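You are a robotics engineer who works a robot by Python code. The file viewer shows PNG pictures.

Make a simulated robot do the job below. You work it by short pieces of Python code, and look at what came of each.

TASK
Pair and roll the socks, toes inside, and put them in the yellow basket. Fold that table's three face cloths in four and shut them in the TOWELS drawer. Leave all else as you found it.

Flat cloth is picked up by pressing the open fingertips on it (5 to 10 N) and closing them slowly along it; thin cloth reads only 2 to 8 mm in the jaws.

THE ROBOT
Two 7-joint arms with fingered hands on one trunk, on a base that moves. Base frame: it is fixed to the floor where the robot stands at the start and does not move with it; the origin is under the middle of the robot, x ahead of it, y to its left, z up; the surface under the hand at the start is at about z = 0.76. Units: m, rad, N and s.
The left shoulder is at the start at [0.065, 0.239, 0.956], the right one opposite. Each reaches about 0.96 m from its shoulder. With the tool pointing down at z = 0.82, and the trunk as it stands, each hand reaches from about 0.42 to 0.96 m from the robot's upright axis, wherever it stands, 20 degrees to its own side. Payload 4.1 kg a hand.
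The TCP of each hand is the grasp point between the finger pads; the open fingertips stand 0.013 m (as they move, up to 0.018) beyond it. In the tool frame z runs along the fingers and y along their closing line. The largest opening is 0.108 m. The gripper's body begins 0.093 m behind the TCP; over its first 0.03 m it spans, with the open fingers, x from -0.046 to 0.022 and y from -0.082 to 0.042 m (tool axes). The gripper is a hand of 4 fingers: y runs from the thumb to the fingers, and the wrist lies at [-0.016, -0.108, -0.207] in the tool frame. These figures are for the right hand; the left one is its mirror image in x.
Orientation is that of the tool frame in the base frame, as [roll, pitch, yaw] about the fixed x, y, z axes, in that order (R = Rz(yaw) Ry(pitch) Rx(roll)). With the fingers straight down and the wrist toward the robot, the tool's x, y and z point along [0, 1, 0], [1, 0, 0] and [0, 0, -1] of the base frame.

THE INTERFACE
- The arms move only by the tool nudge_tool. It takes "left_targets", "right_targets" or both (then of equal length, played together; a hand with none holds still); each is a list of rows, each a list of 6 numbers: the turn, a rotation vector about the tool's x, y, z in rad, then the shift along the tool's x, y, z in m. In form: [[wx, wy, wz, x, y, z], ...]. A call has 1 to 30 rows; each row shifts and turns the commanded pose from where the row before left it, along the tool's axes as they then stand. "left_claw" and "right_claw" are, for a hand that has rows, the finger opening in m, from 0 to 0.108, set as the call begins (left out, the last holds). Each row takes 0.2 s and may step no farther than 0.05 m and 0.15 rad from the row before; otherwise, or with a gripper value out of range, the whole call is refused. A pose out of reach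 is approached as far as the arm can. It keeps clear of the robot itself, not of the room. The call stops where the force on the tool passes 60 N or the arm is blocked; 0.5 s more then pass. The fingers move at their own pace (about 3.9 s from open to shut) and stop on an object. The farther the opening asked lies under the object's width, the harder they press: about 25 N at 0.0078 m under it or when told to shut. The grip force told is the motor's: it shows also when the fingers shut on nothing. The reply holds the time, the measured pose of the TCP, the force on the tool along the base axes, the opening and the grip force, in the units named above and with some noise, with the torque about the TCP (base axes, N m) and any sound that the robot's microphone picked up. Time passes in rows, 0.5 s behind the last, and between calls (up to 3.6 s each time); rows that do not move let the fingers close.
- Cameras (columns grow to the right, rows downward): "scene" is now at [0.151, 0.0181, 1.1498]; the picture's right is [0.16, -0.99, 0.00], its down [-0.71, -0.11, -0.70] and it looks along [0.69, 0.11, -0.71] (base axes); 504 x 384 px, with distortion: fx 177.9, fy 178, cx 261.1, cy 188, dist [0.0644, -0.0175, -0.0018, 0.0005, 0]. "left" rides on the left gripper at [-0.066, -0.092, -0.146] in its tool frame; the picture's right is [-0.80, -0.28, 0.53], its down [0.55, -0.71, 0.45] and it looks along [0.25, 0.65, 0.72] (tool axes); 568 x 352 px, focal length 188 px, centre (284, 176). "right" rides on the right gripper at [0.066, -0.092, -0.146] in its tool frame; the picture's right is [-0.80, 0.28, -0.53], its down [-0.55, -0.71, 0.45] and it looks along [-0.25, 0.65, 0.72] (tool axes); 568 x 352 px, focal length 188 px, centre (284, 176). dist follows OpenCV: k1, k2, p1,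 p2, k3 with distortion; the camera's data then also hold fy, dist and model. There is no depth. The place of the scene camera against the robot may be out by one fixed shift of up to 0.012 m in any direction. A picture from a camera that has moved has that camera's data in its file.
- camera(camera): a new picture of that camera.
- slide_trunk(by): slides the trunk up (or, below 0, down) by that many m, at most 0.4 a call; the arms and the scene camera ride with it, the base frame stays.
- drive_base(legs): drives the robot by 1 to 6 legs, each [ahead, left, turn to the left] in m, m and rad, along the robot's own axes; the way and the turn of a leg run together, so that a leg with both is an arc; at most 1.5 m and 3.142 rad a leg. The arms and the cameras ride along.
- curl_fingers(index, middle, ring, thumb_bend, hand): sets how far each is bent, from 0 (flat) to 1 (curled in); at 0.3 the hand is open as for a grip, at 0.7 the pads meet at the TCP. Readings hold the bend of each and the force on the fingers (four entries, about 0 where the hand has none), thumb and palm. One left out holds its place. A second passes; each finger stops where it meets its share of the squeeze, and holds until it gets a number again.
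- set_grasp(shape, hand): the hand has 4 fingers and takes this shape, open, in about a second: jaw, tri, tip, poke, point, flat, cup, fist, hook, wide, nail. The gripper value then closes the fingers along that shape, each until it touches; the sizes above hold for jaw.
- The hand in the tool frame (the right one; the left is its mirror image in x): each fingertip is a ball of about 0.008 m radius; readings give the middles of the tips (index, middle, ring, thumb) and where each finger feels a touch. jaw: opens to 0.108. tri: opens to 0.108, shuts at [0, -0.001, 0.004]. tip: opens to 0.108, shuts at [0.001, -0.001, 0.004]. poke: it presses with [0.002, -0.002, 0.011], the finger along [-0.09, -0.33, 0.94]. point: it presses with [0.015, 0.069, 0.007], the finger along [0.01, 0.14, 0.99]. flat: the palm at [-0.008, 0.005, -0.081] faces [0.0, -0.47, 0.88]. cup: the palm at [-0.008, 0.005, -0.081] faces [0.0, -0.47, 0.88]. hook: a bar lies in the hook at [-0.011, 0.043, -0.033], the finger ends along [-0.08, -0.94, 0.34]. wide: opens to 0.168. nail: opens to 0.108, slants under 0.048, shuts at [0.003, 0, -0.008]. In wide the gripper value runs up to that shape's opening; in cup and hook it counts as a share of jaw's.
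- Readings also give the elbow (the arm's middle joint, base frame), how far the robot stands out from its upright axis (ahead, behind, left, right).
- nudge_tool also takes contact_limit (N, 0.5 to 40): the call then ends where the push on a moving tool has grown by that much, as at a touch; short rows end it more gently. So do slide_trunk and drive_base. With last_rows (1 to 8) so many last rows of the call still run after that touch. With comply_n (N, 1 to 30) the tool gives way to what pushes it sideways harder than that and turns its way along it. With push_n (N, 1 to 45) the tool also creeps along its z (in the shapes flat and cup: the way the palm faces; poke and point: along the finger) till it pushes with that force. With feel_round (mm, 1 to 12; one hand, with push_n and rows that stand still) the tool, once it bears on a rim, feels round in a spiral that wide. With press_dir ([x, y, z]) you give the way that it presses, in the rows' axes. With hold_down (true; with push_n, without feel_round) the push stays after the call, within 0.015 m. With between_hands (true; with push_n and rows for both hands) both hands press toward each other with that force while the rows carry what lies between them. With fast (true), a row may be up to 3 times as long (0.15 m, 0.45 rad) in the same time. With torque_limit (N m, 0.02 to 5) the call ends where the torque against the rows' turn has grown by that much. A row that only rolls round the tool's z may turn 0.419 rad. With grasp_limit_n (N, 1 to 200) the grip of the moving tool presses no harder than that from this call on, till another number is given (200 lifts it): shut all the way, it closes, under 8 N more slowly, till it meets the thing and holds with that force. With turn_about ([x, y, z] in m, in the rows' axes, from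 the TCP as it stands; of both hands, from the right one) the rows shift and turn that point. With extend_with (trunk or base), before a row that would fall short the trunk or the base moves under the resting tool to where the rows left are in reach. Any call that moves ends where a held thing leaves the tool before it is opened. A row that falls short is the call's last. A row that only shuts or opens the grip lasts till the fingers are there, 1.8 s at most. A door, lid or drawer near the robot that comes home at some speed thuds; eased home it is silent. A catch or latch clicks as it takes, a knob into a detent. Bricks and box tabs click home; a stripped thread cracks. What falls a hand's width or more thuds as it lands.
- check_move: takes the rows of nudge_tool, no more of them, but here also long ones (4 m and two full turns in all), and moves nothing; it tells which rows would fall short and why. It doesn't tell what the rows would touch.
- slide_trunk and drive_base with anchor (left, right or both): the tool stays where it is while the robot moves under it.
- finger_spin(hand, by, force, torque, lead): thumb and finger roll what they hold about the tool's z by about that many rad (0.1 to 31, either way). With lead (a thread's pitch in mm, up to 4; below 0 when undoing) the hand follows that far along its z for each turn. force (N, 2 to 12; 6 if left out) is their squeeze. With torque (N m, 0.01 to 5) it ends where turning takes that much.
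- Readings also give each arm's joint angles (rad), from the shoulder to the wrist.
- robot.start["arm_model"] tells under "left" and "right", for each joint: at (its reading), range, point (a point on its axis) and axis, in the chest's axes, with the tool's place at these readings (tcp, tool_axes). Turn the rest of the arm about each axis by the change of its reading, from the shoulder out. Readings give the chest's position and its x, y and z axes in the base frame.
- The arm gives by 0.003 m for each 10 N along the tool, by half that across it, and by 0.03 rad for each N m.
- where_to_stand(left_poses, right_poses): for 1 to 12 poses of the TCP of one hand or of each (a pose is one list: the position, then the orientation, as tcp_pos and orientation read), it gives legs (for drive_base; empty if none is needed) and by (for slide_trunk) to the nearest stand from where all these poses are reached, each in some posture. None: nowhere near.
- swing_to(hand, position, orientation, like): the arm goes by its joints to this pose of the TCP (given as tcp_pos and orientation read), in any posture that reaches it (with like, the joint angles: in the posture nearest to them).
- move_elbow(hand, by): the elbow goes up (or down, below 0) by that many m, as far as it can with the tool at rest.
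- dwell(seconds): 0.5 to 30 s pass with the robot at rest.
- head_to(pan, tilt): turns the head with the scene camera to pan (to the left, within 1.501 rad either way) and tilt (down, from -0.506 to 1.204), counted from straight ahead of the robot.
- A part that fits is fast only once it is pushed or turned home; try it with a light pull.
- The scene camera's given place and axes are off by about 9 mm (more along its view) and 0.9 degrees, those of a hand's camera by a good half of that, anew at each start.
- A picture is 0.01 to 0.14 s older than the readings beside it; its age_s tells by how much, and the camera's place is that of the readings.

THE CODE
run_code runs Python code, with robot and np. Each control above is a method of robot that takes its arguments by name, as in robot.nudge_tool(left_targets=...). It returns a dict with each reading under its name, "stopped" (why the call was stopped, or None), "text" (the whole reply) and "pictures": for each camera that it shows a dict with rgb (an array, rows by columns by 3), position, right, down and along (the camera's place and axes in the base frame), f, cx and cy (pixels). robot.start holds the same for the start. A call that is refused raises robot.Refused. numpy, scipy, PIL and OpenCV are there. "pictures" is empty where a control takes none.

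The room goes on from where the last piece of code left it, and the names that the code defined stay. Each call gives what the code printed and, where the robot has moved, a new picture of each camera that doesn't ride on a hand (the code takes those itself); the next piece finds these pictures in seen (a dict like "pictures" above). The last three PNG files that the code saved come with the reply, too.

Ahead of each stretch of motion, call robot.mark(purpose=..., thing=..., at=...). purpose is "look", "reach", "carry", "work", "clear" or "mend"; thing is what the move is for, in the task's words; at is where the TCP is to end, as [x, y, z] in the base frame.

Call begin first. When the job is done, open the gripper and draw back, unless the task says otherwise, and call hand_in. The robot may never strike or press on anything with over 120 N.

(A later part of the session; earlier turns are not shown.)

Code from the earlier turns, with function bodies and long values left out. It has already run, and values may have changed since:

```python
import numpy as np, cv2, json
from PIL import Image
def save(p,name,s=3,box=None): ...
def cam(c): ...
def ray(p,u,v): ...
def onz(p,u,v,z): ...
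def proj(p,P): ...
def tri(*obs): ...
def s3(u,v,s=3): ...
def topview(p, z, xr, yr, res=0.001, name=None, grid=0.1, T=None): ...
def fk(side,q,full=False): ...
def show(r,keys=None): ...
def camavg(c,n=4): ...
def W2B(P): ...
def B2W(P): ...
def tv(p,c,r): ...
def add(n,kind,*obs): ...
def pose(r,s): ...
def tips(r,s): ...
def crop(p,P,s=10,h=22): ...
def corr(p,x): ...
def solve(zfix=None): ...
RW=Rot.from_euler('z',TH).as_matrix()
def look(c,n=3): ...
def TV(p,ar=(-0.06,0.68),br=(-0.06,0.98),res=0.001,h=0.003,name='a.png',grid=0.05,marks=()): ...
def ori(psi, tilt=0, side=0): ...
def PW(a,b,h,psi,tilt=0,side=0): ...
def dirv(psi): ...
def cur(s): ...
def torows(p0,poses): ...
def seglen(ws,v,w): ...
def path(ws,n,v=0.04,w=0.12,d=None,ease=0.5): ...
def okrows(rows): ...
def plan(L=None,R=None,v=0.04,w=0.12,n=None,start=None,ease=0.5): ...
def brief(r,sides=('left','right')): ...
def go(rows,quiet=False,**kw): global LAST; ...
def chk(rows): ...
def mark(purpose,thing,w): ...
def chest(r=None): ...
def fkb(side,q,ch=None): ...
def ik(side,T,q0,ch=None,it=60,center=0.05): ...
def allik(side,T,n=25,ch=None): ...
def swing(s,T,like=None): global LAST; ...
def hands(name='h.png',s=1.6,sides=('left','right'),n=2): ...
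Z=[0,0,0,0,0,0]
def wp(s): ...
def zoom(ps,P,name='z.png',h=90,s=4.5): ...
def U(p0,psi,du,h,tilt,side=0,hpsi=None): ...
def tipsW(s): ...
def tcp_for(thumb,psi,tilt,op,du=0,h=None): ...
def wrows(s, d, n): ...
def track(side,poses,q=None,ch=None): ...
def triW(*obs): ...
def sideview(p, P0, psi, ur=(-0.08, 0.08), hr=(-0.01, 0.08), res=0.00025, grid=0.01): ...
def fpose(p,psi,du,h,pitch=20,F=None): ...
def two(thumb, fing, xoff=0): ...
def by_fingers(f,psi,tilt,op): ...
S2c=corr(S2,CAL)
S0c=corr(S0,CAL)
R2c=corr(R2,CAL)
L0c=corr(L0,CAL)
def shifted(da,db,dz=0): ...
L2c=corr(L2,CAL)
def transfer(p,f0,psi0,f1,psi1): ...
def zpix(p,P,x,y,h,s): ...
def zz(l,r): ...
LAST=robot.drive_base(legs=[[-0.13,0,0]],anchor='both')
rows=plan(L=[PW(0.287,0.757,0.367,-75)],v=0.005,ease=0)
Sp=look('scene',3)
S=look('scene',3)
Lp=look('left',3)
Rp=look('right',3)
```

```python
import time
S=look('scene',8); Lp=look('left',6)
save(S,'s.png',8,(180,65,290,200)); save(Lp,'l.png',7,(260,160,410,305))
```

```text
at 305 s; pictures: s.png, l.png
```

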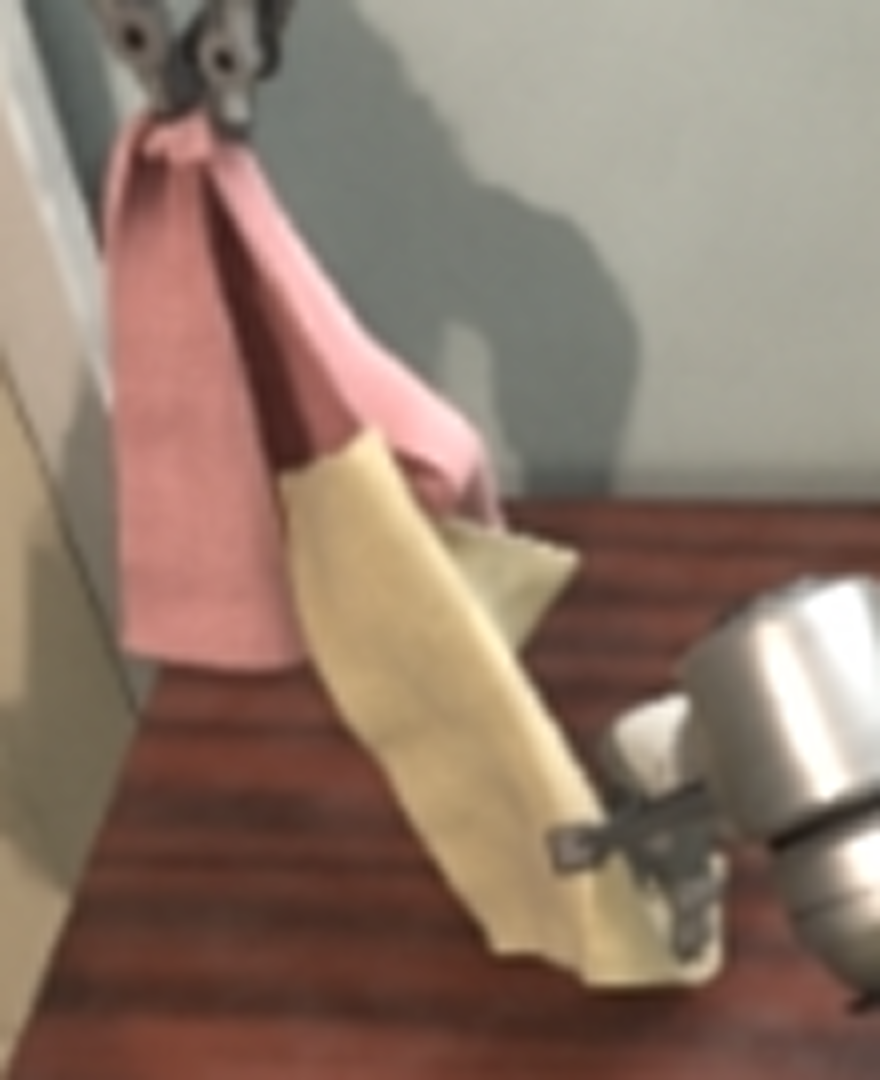

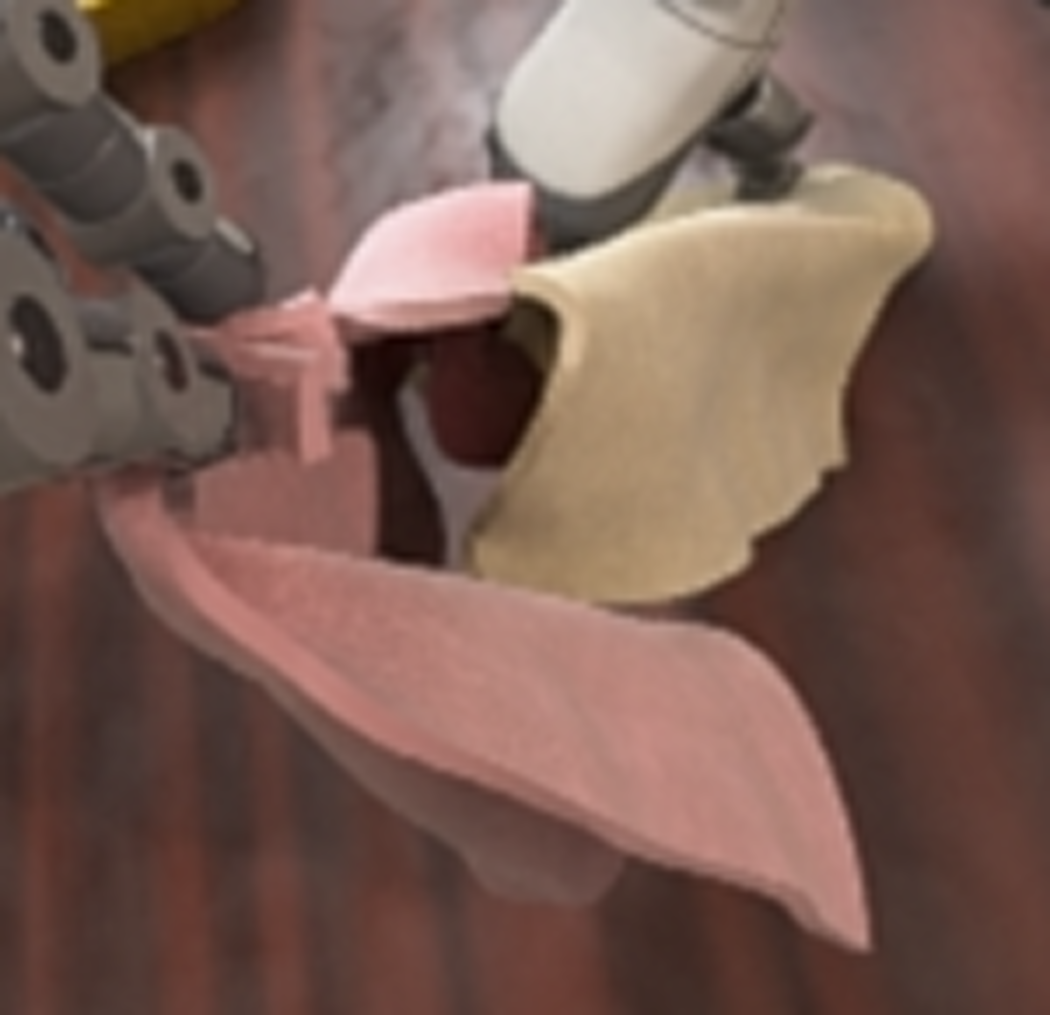

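```python
d=np.array([0.1,0.42,0.9]); d/=np.linalg.norm(d)
mark('mend','pink face cloth',wp('left')+0.03*d)
r=go(dict(left_targets=wrows('left',0.03*d,6)),contact_limit=10)
brief(r,['right']); print(r['left_fingertips'])
S=look('scene',4); Lp=look('left',3)
save(S,'s.png',7,(170,50,300,200)); save(Lp,'l.png',6,(250,150,420,315))
```

```text
t 306.3 stopped: None
  left W [0.2898 0.7693 0.3918] psi -74.7 tilt -0.0 side 0.1 F [-0.7, -2.8, -8.7] open 0.0 grip 25.0 ff [0.0, 0.1, 0.0, 0.0, 0.0, 0.0] q [1.34, 0.88, -0.51, 1.58, 1.76, -1.64, -0.28]
  extra {'right_still pressing with': 12, "left joints allow a turn about the tool's z of": [1.047, -3.665], 'stops so far': 1}
t 306.3 stopped: None
  right W [0.2491 0.6089 0.015 ] psi 20.3 tilt -0.7 side -0.0 F [-0.8, 1.7, 12.1] open 0.0371 grip 0.0 ff [0.0, 0.0, 0.0, 0.0, 0.0, 0.0] q [1.4, 0.65, -1.81, 1.89, 0.52, -0.97, 1.68]
  extra {'right_still pressing with': 12, "left joints allow a turn about the tool's z of": [1.047, -3.665], 'stops so far': 1}
[[-0.0116, 0.006, 0.0048], [0.0139, 0.0025, 0.0052], [0.0277, -0.0003, -0.0001], [-0.0013, -0.0084, 0.0038]]
at 307 s; pictures: scene, s.png, l.png
```

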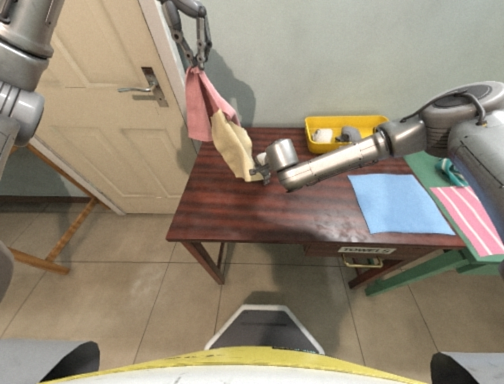

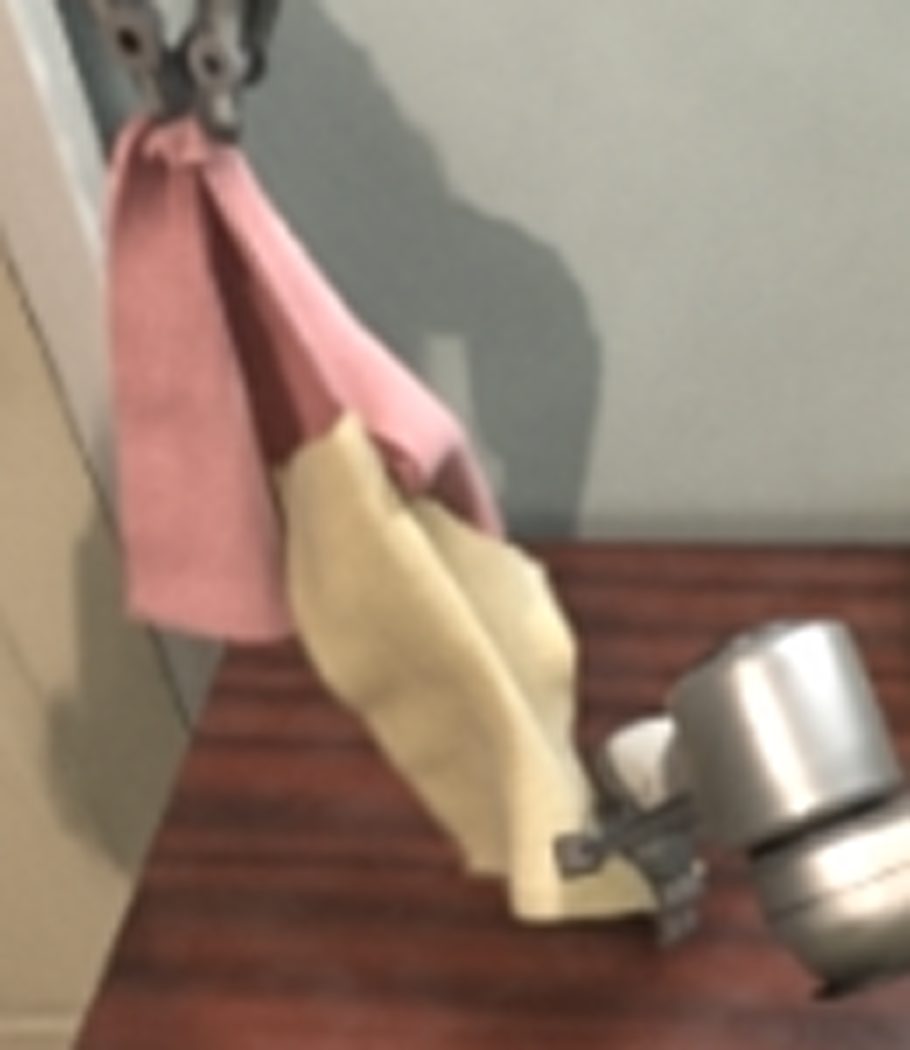

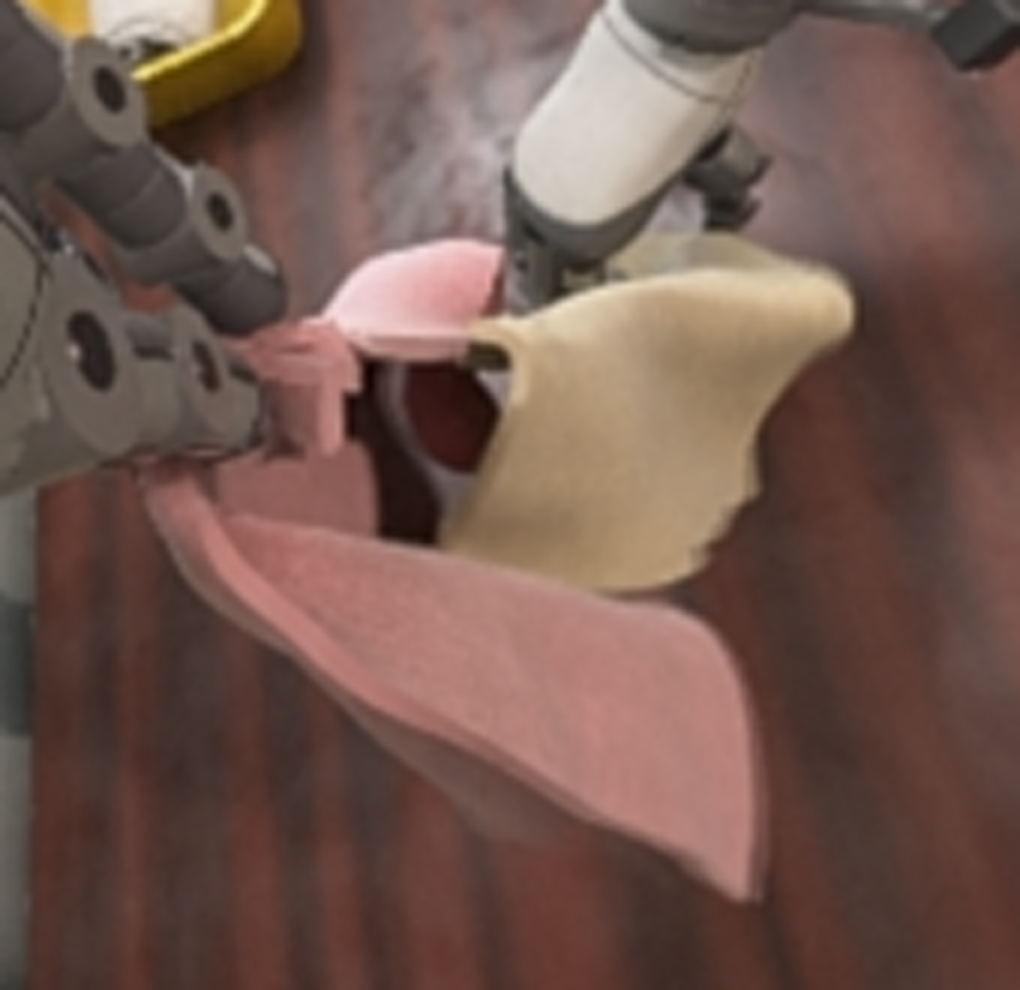

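```python
Rp=look('right',4); S=look('scene',6); Lp=look('left',4)
save(Rp,'r.png',2); save(Rp,'r2.png',6,(200,130,380,300))
print(tipsW('right'))
```

```text
[[0.26974858 0.62627364 0.01071895]
 [0.27553662 0.60943596 0.01161384]
 [0.28282684 0.59304716 0.01532866]
 [0.22575491 0.59785028 0.01207532]]
at 310 s; pictures: r.png, r2.png
```

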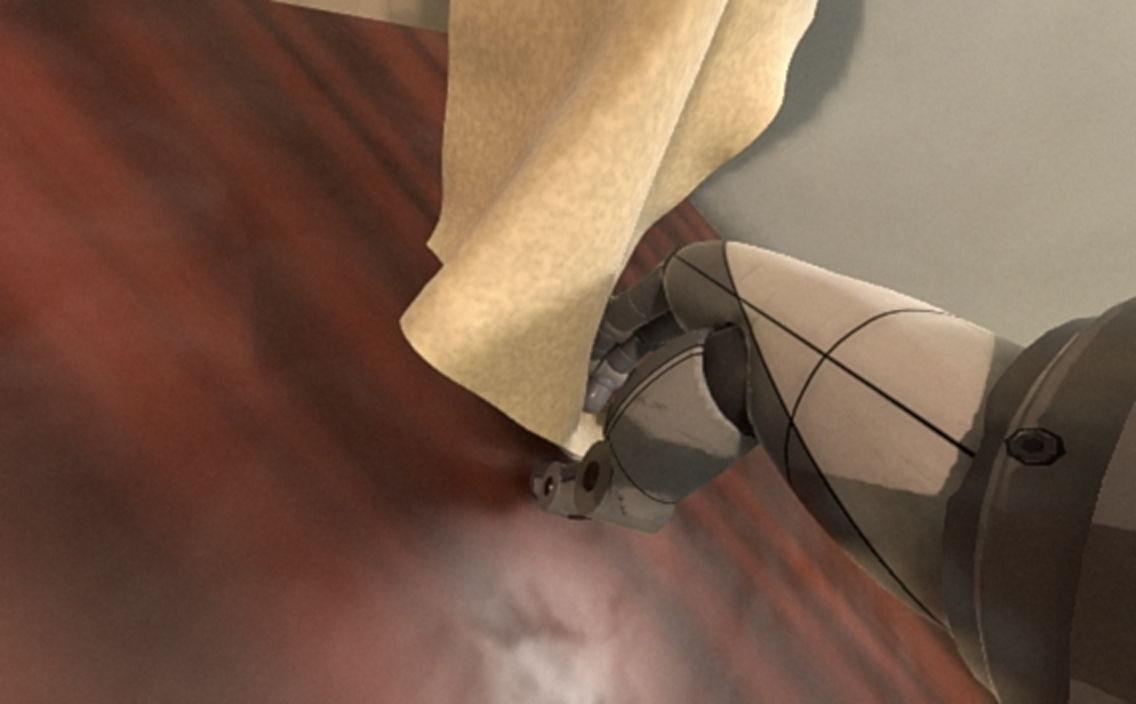

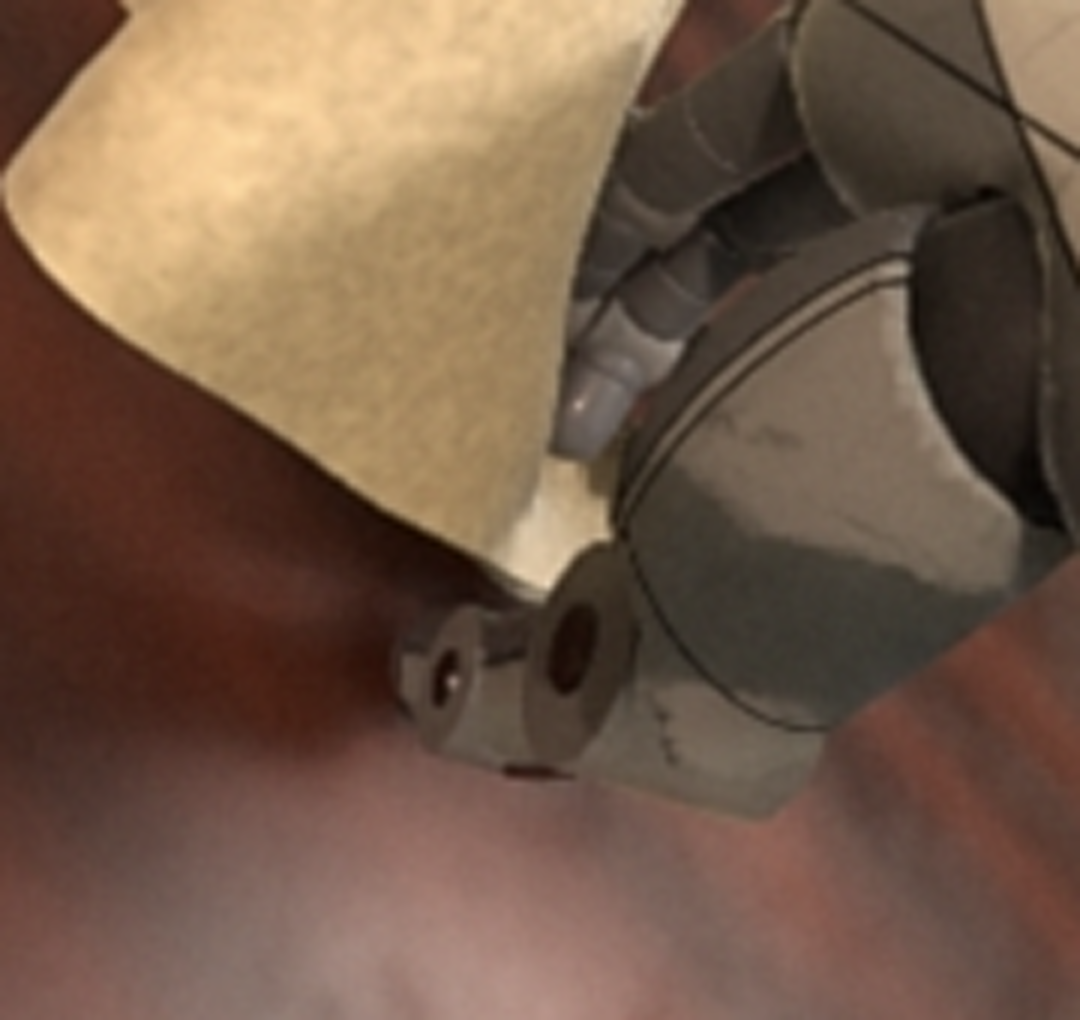

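```python
mark('mend','yellow face cloth',wp('right'))
r=go(dict(right_targets=[[0.04,0,0,0,0,0]]*2+[Z]*3),push_n=28,hold_down=True,turn_about=[0,0.026,0.008])
print(tipsW('right'))
d=np.array([0.05,0.55,0.83]); d/=np.linalg.norm(d)
mark('mend','pink face cloth',wp('left')+0.035*d)
t0=time.time()
r=go(dict(left_targets=wrows('left',0.035*d,7)),contact_limit=18)
print('wall',time.time()-t0)
brief(r,['right']); print(r['left_fingertips'])
S=look('scene',4); Lp=look('left',3); Rp=look('right',3)
save(S,'s.png',7,(160,45,300,200)); save(Lp,'l.png',6,(250,150,420,315)); save(Rp,'r.png',2)
```

```text
t 311.3 stopped: None
  right W [0.2514 0.6108 0.0157] psi 20.4 tilt 2.4 side 0.4 F [1.2, 2.1, 28.7] open 0.0348 grip 0.0 ff [0.1, 0.1, 0.0, 0.0, 0.0, 0.1] q [1.42, 0.63, -1.81, 1.85, 0.63, -0.94, 1.62]
  extra {'left_mean force': [-0.26, -3.79, -8.66], 'right_mean force': [2.24, 1.62, 26.61], 'right_still pressing with': 28, "right joints allow a turn about the tool's z of": [2.094, -0.873], 'stops so far': 1}
[[0.26890392 0.62621424 0.01085106]
 [0.27771579 0.60954507 0.00981693]
 [0.28514085 0.59498583 0.01442857]
 [0.22796944 0.59969941 0.01415897]]
t 313.2 stopped: None
  left W [0.2914 0.7878 0.4153] psi -74.8 tilt 0.2 side 0.1 F [-0.2, -8.2, -21.8] open 0.0 grip 24.5 ff [0.0, 0.0, 0.0, 0.0, 0.0, 0.1] q [1.38, 0.89, -0.49, 1.52, 1.78, -1.69, -0.31]
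  extra {'right_still pressing with': 28, "left joints allow a turn about the tool's z of": [0.873, -3.491], 'stops so far': 1}
wall 11.185126066207886
t 313.2 stopped: None
  right W [0.2518 0.6123 0.017 ] psi 20.6 tilt 2.2 side 0.8 F [-0.3, 4.7, 28.6] open 0.0389 grip 0.0 ff [0.0, 0.0, 0.1, 0.0, 0.1, 0.1] q [1.42, 0.64, -1.8, 1.86, 0.62, -0.93, 1.62]
  extra {'right_still pressing with': 28, "left joints allow a turn about the tool's z of": [0.873, -3.491], 'stops so far': 1}
[[-0.0121, 0.01, 0.0075], [0.0139, 0.0049, 0.0069], [0.0277, -0.0003, -0.0001], [-0.0014, -0.0049, 0.0019]]
at 314 s; pictures: scene, s.png, l.png, r.png
```

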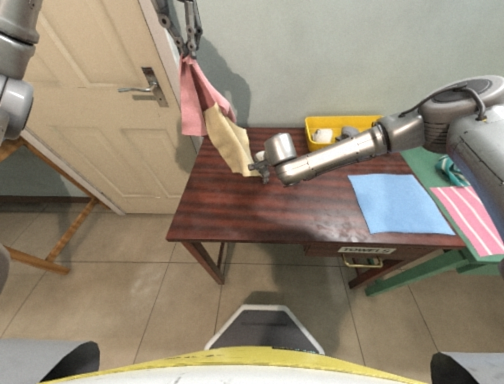

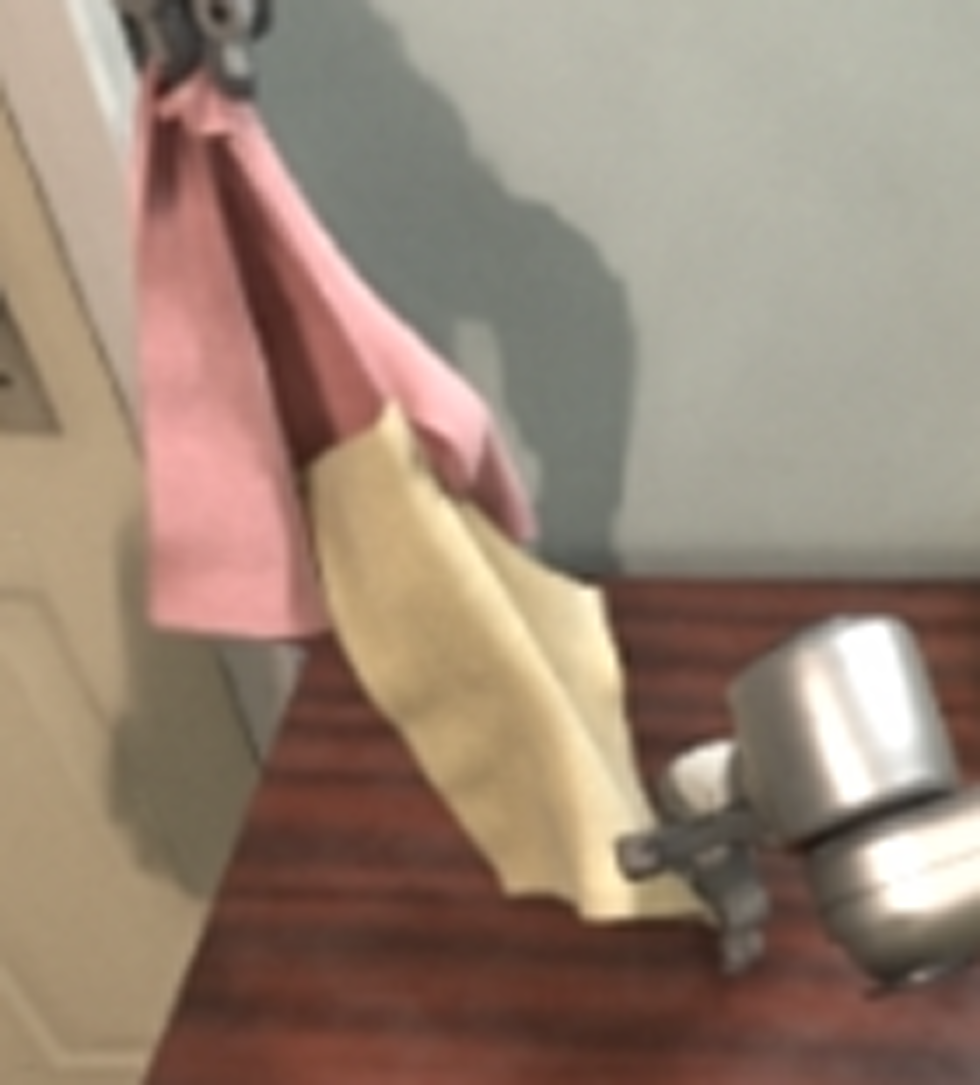

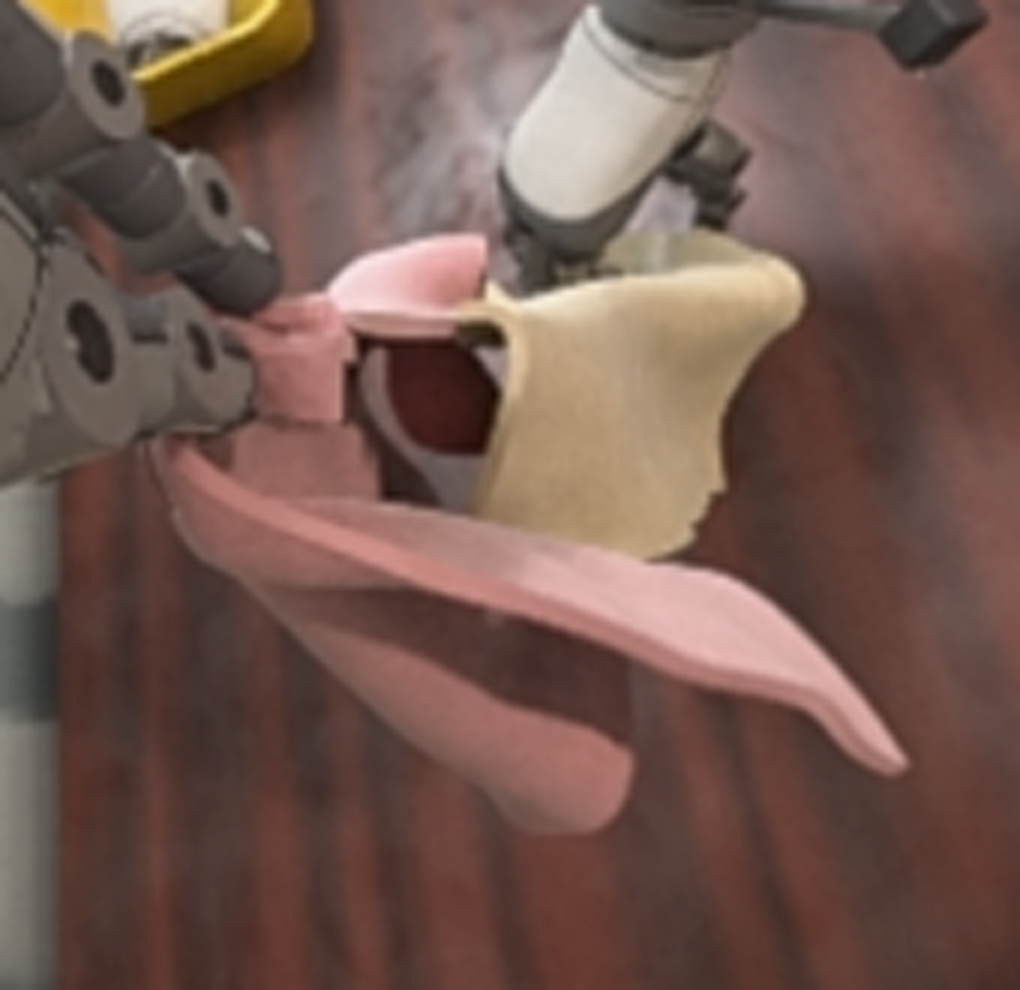

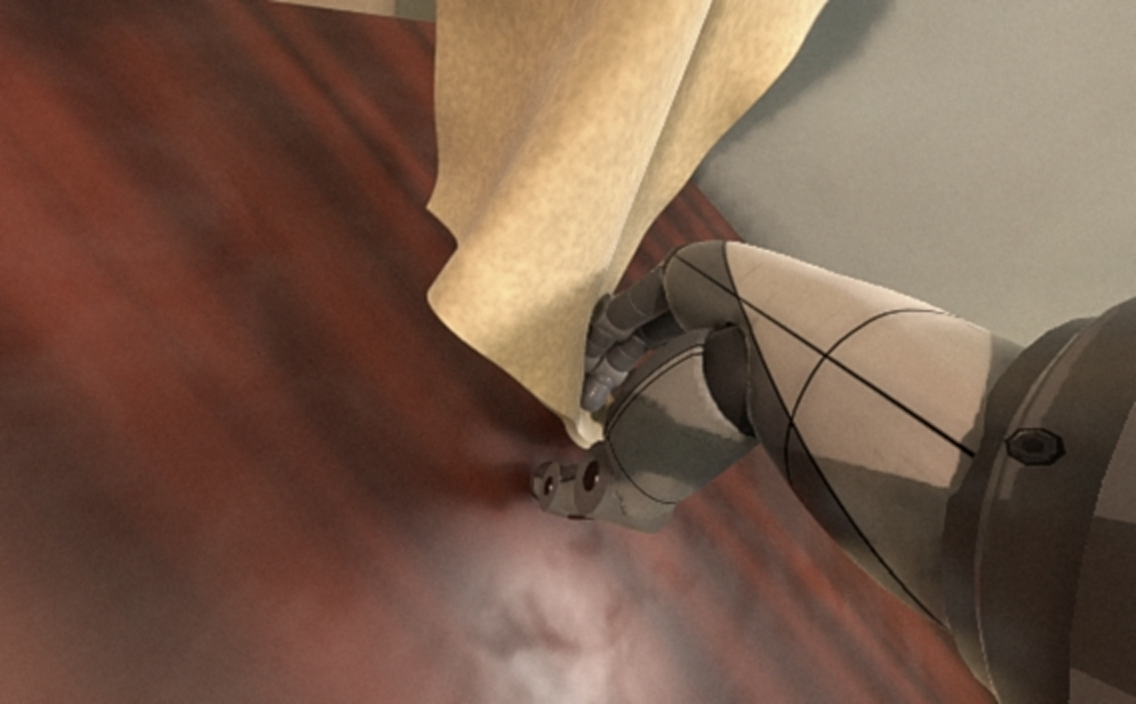

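```python
names=[k for k,v in globals().items() if isinstance(v,dict) and 'rgb' in v]
for k in names:
    p=globals()[k]; print(k,p.get('name'),B2W(np.array(p['position'])).round(2),(RW.T@np.array(p['along'])).round(2))
ims=[TV(p,(-0.02,0.55),(0.22,0.75),0.001,0.005,None) for p in (S0c,L0c)]
Image.fromarray(np.hstack(ims)).save('a.png')
ims=[TV(p,(-0.02,0.55),(0.22,0.75),0.001,0.005,None) for p in (S2c,L2c,R2c)]
Image.fromarray(np.hstack(ims)).save('b.png')
```

```text
p left [-0.07  1.05  0.46] [ 0.65  0.25 -0.72]
S0 scene [-0.43 -0.18  0.37] [ 0.66  0.22 -0.71]
L0 left [-0.32  0.28  0.26] [ 0.6   0.35 -0.72]
R0 right [-0.02  0.    0.25] [ 0.68 -0.14 -0.72]
S1 scene [-0.5  -0.11  0.37] [ 0.18  0.67 -0.72]
S2 scene [-0.26  0.6   0.56] [ 0.62  0.   -0.79]
R2 right [0.17 0.73 0.45] [ 0.65 -0.25 -0.72]
L2 left [-0.07  1.05  0.46] [ 0.65  0.25 -0.72]
Lp left [0.21 0.86 0.55] [ 0.4  -0.56 -0.73]
Rp right [0.15 0.64 0.17] [ 0.67 -0.   -0.74]
Sp scene [-0.23  0.6   0.55] [ 0.62  0.03 -0.78]
Rp1 right [0.1  0.32 0.24] [ 0.69  0.09 -0.72]
Lp1 left [0.19 0.56 0.19] [ 0.26 -0.64 -0.73]
Sp1 scene [-0.1   0.6   0.55] [ 0.62  0.03 -0.78]
S2c scene [-0.26  0.6   0.55] [ 0.62  0.03 -0.78]
S0c scene [-0.42 -0.18  0.36] [ 0.66  0.25 -0.71]
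R0c right [-0.02 -0.    0.25] [ 0.68 -0.14 -0.72]
R2c right [0.17 0.73 0.45] [ 0.65 -0.25 -0.72]
L0c left [-0.32  0.29  0.25] [ 0.6   0.34 -0.73]
L2c left [-0.07  1.06  0.45] [ 0.64  0.24 -0.73]
S1c scene [-0.49 -0.11  0.36] [ 0.15  0.68 -0.72]
S scene [-0.23  0.6   0.55] [ 0.62  0.03 -0.78]
at 314 s; pictures: a.png, b.png
```

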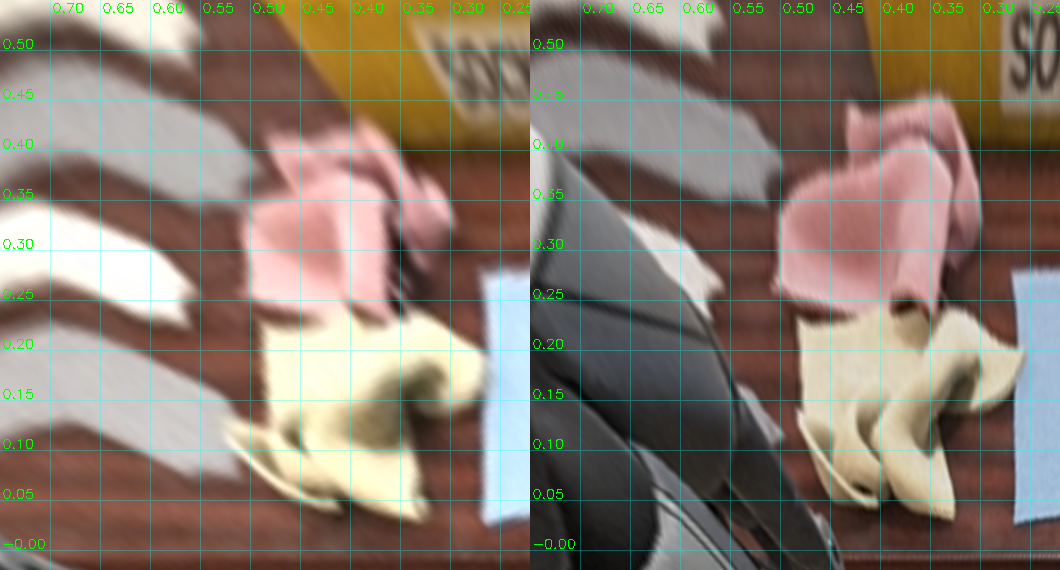

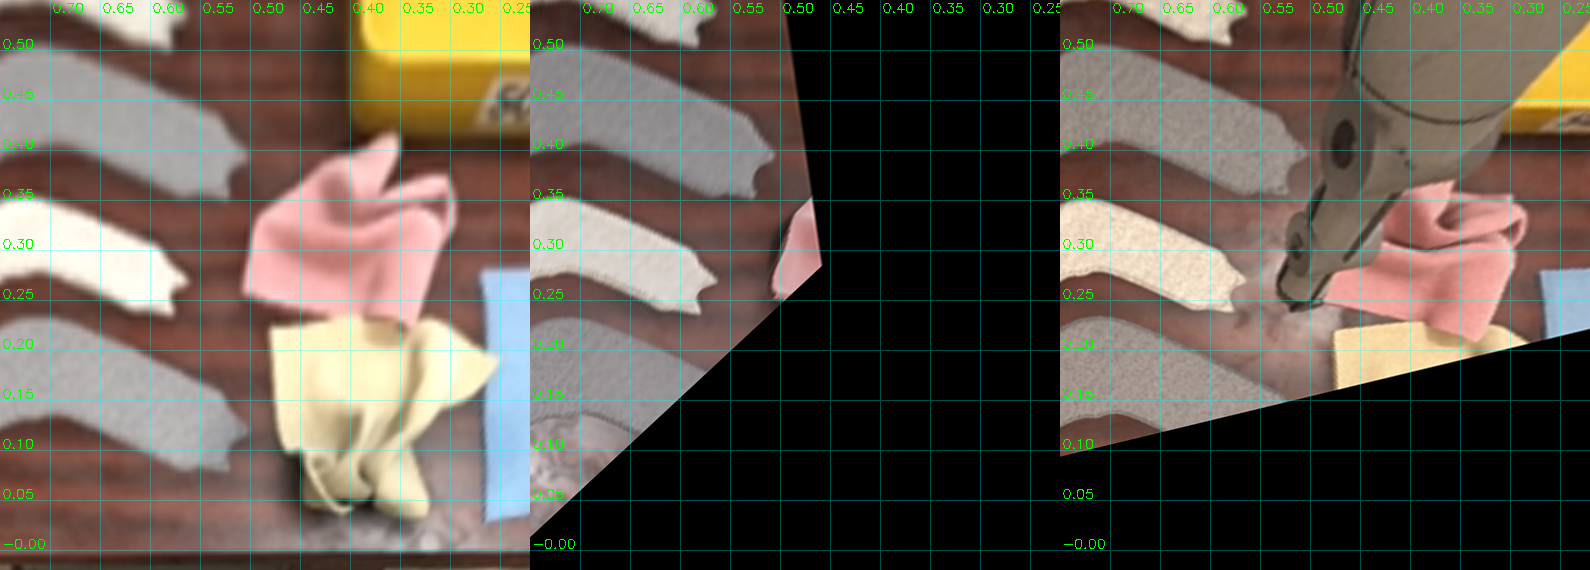

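```python
mark('mend','yellow face cloth',wp('right'))
r=go(dict(right_targets=[Z]*4),push_n=42,hold_down=True)
print(tipsW('right'), r['left_wrist_force'])
d=np.array([0.05,0.5,0.86]); d/=np.linalg.norm(d)
mark('mend','pink face cloth',wp('left')+0.04*d)
r=go(dict(left_targets=wrows('left',0.04*d,8)),contact_limit=24)
brief(r,['right']); print(r['left_fingertips'])
S=look('scene',2); Lp=look('left',2); Rp=look('right',2)
save(S,'s.png',7,(150,35,300,200)); save(Lp,'l.png',6,(250,150,420,315)); save(Rp,'r.png',2)
```

```text
t 315.2 stopped: None
  right W [0.2538 0.6142 0.0154] psi 20.6 tilt 1.3 side 0.8 F [6.9, 5.7, 39.7] open 0.036 grip 0.0 ff [0.1, 0.0, 0.0, 0.0, 0.0, 0.0] q [1.41, 0.63, -1.8, 1.85, 0.6, -0.93, 1.63]
  extra {'left_mean force': [-0.73, -8.56, -22.72], 'right_mean force': [6.23, 6.26, 37.46], 'right_still pressing with': 42, "right joints allow a turn about the tool's z of": [2.094, -2.269], 'stops so far': 1}
[[0.27385589 0.63170203 0.01106686]
 [0.28105542 0.61422209 0.01058879]
 [0.28760562 0.59846335 0.01443805]
 [0.23042711 0.60296859 0.0133515 ]] [-0.8, -8.5, -22.7]
t 318.2 stopped: None
  left W [0.2937 0.8083 0.4571] psi -74.8 tilt -0.0 side 0.1 F [-0.3, -0.4, -1.5] open 0.0006 grip 2.6 ff [0.0, 0.1, 0.0, 0.0, 0.1, 0.0] q [1.46, 0.9, -0.48, 1.4, 1.81, -1.76, -0.36]
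  extra {'right_still pressing with': 42, "left joints allow a turn about the tool's z of": [0.698, -3.491], 'stops so far': 1}
t 318.2 stopped: None
  right W [0.2541 0.6136 0.0132] psi 20.5 tilt 1.4 side 0.5 F [7.8, 5.4, 38.7] open 0.0354 grip 4.1 ff [0.1, 0.0, 0.0, 0.0, 0.1, 0.0] q [1.4, 0.63, -1.8, 1.84, 0.6, -0.93, 1.63]
  extra {'right_still pressing with': 42, "left joints allow a turn about the tool's z of": [0.698, -3.491], 'stops so far': 1}
[[-0.011, 0.0083, 0.0063], [0.0102, 0.0002, 0.0026], [0.0282, 0.0042, 0.0004], [-0.0032, 0.0003, -0.0007]]
at 319 s; pictures: scene, s.png, l.png, r.png
```

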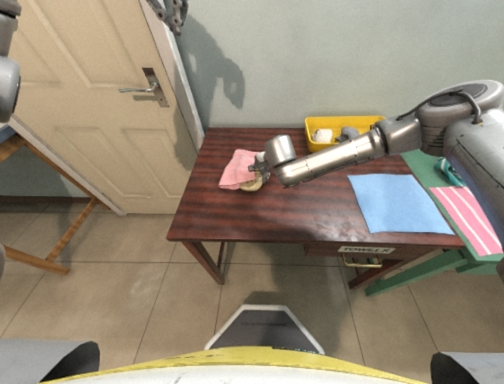

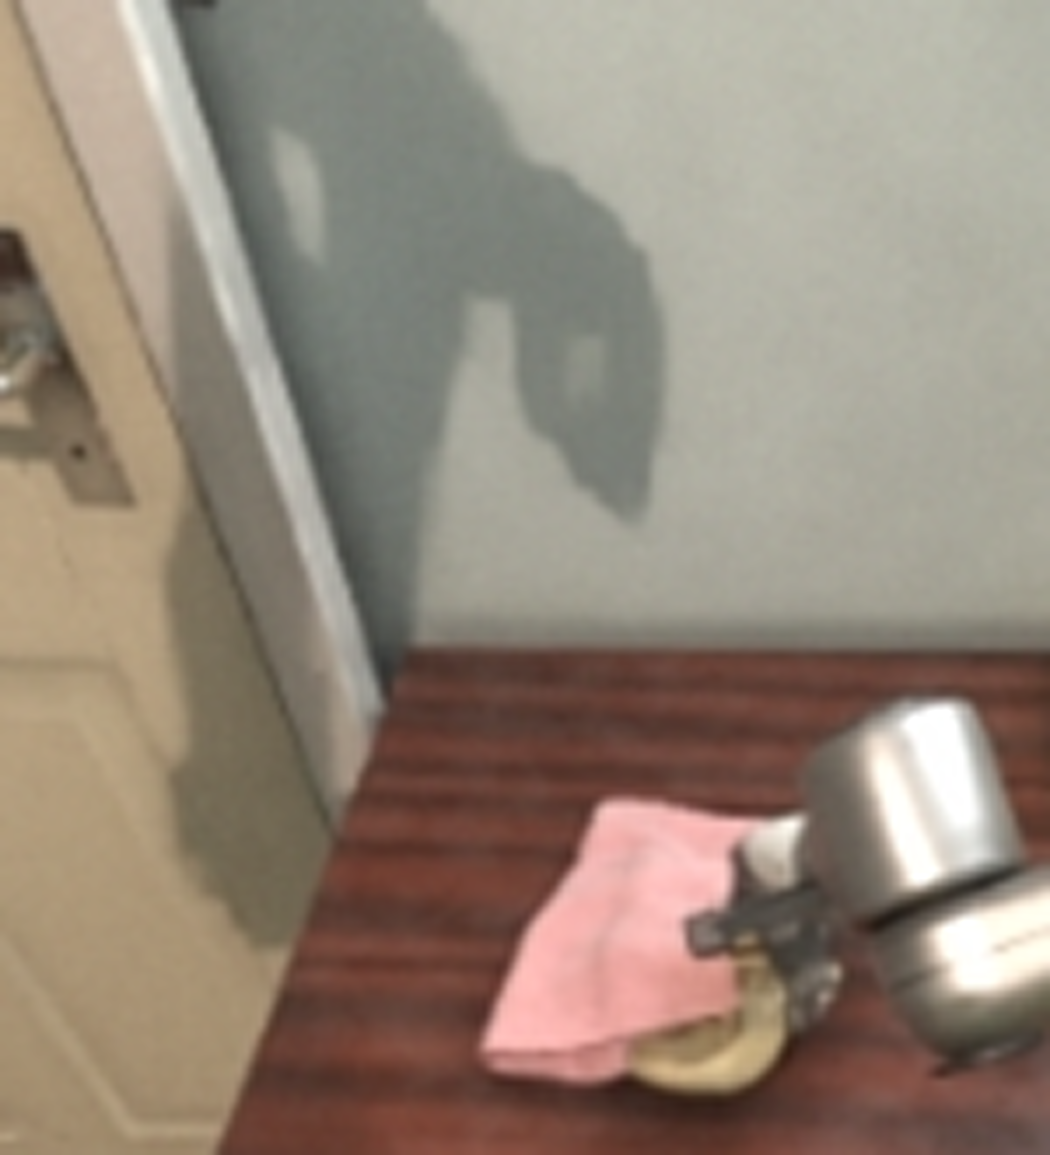

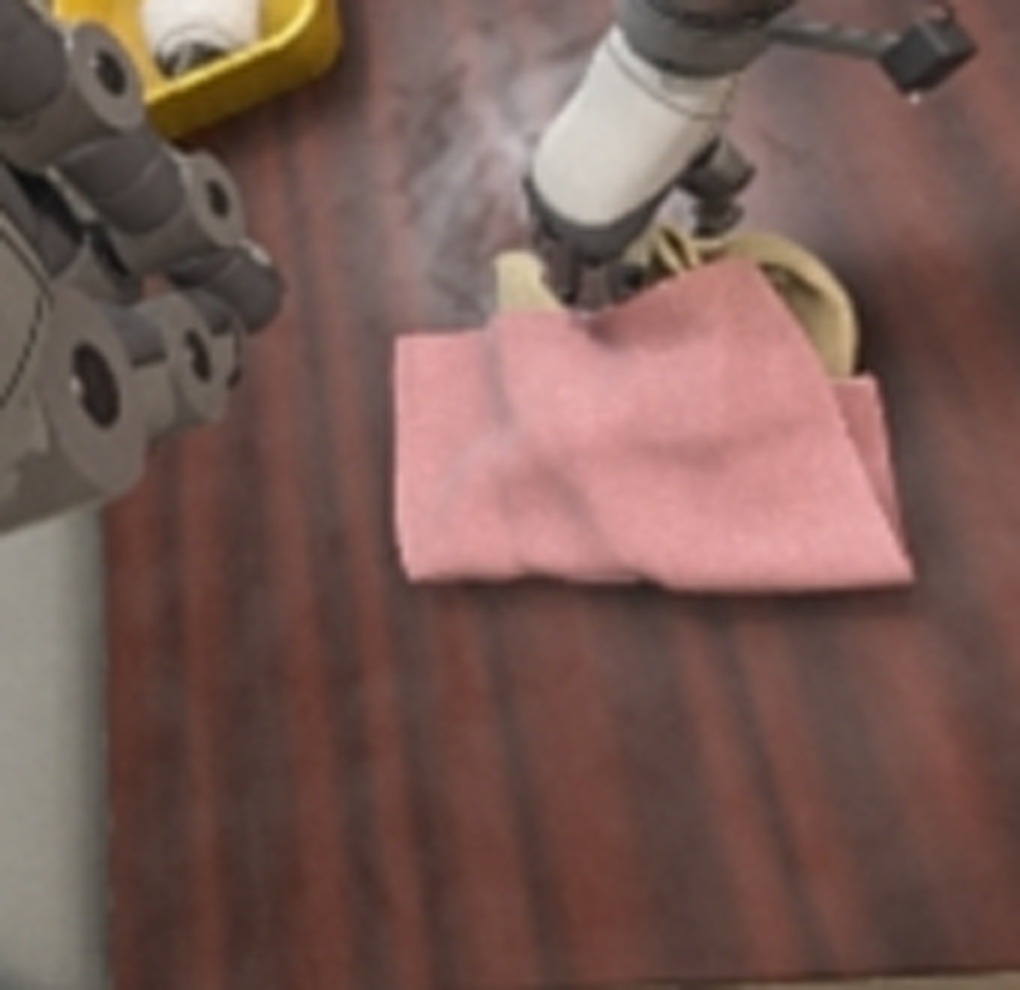

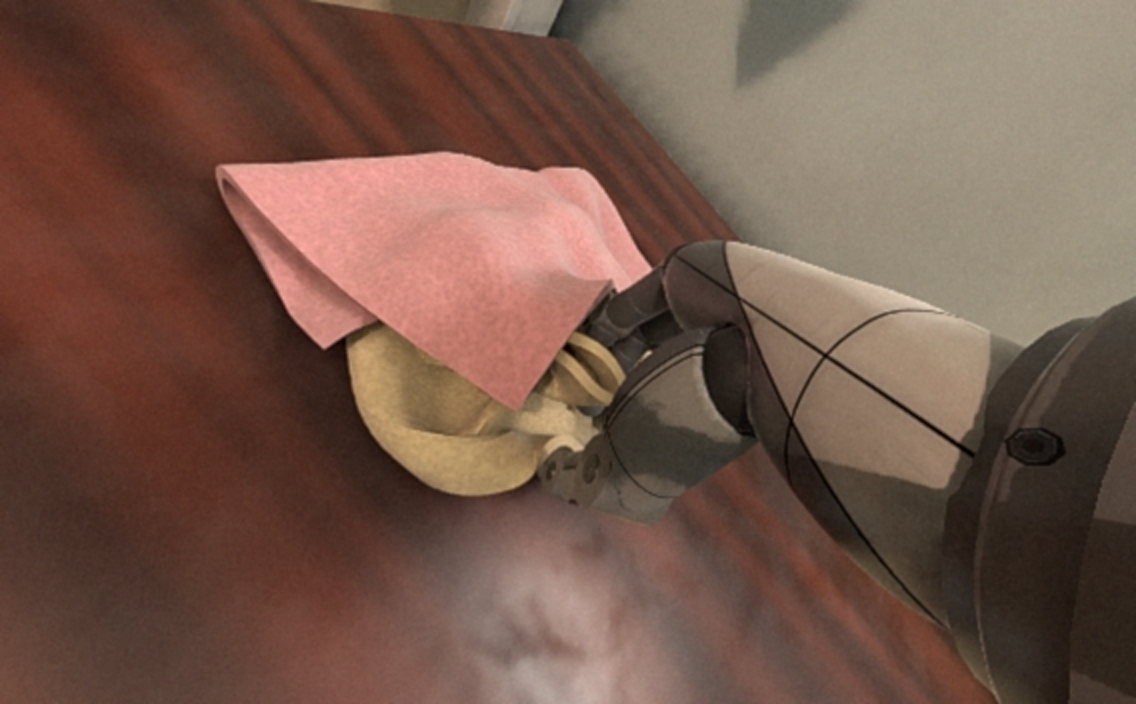

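```python
p=wp('right')
mark('clear','yellow face cloth',[0.22,0.47,0.12])
rows=plan(R=[PW(p[0],p[1]-0.012,0.025,20,1),PW(p[0]-0.005,p[1]-0.06,0.05,20,0),PW(0.22,0.47,0.12,40,0)],v=0.03)
r=go(rows,right_claw=0.05)
S=look('scene',5); Lp=look('left',4); Rp=look('right',4)
ims=[TV(p,(0.1,0.5),(0.5,0.9),0.0008,0.015,None) for p in (S,Lp,Rp)]
Image.fromarray(np.hstack(ims)).save('a.png')
zoom([Lp,Rp],[0.29,0.69,0.02],'z.png',80,5)
```

```text
t 321.2 stopped: None
  right W [0.2175 0.466  0.1028] psi 39.5 tilt 3.0 side 0.5 F [-0.4, -2.3, -1.0] open 0.0502 grip 0.0 ff [0.1, 0.0, 0.0, 0.1, 0.0, 0.0] q [1.59, 1.1, -1.92, 2.15, 0.81, -0.59, 1.13]
  extra {"right joints allow a turn about the tool's z of": [2.094, -0.349], 'stops so far': 1}
at 321 s; pictures: scene, a.png, z.png
```

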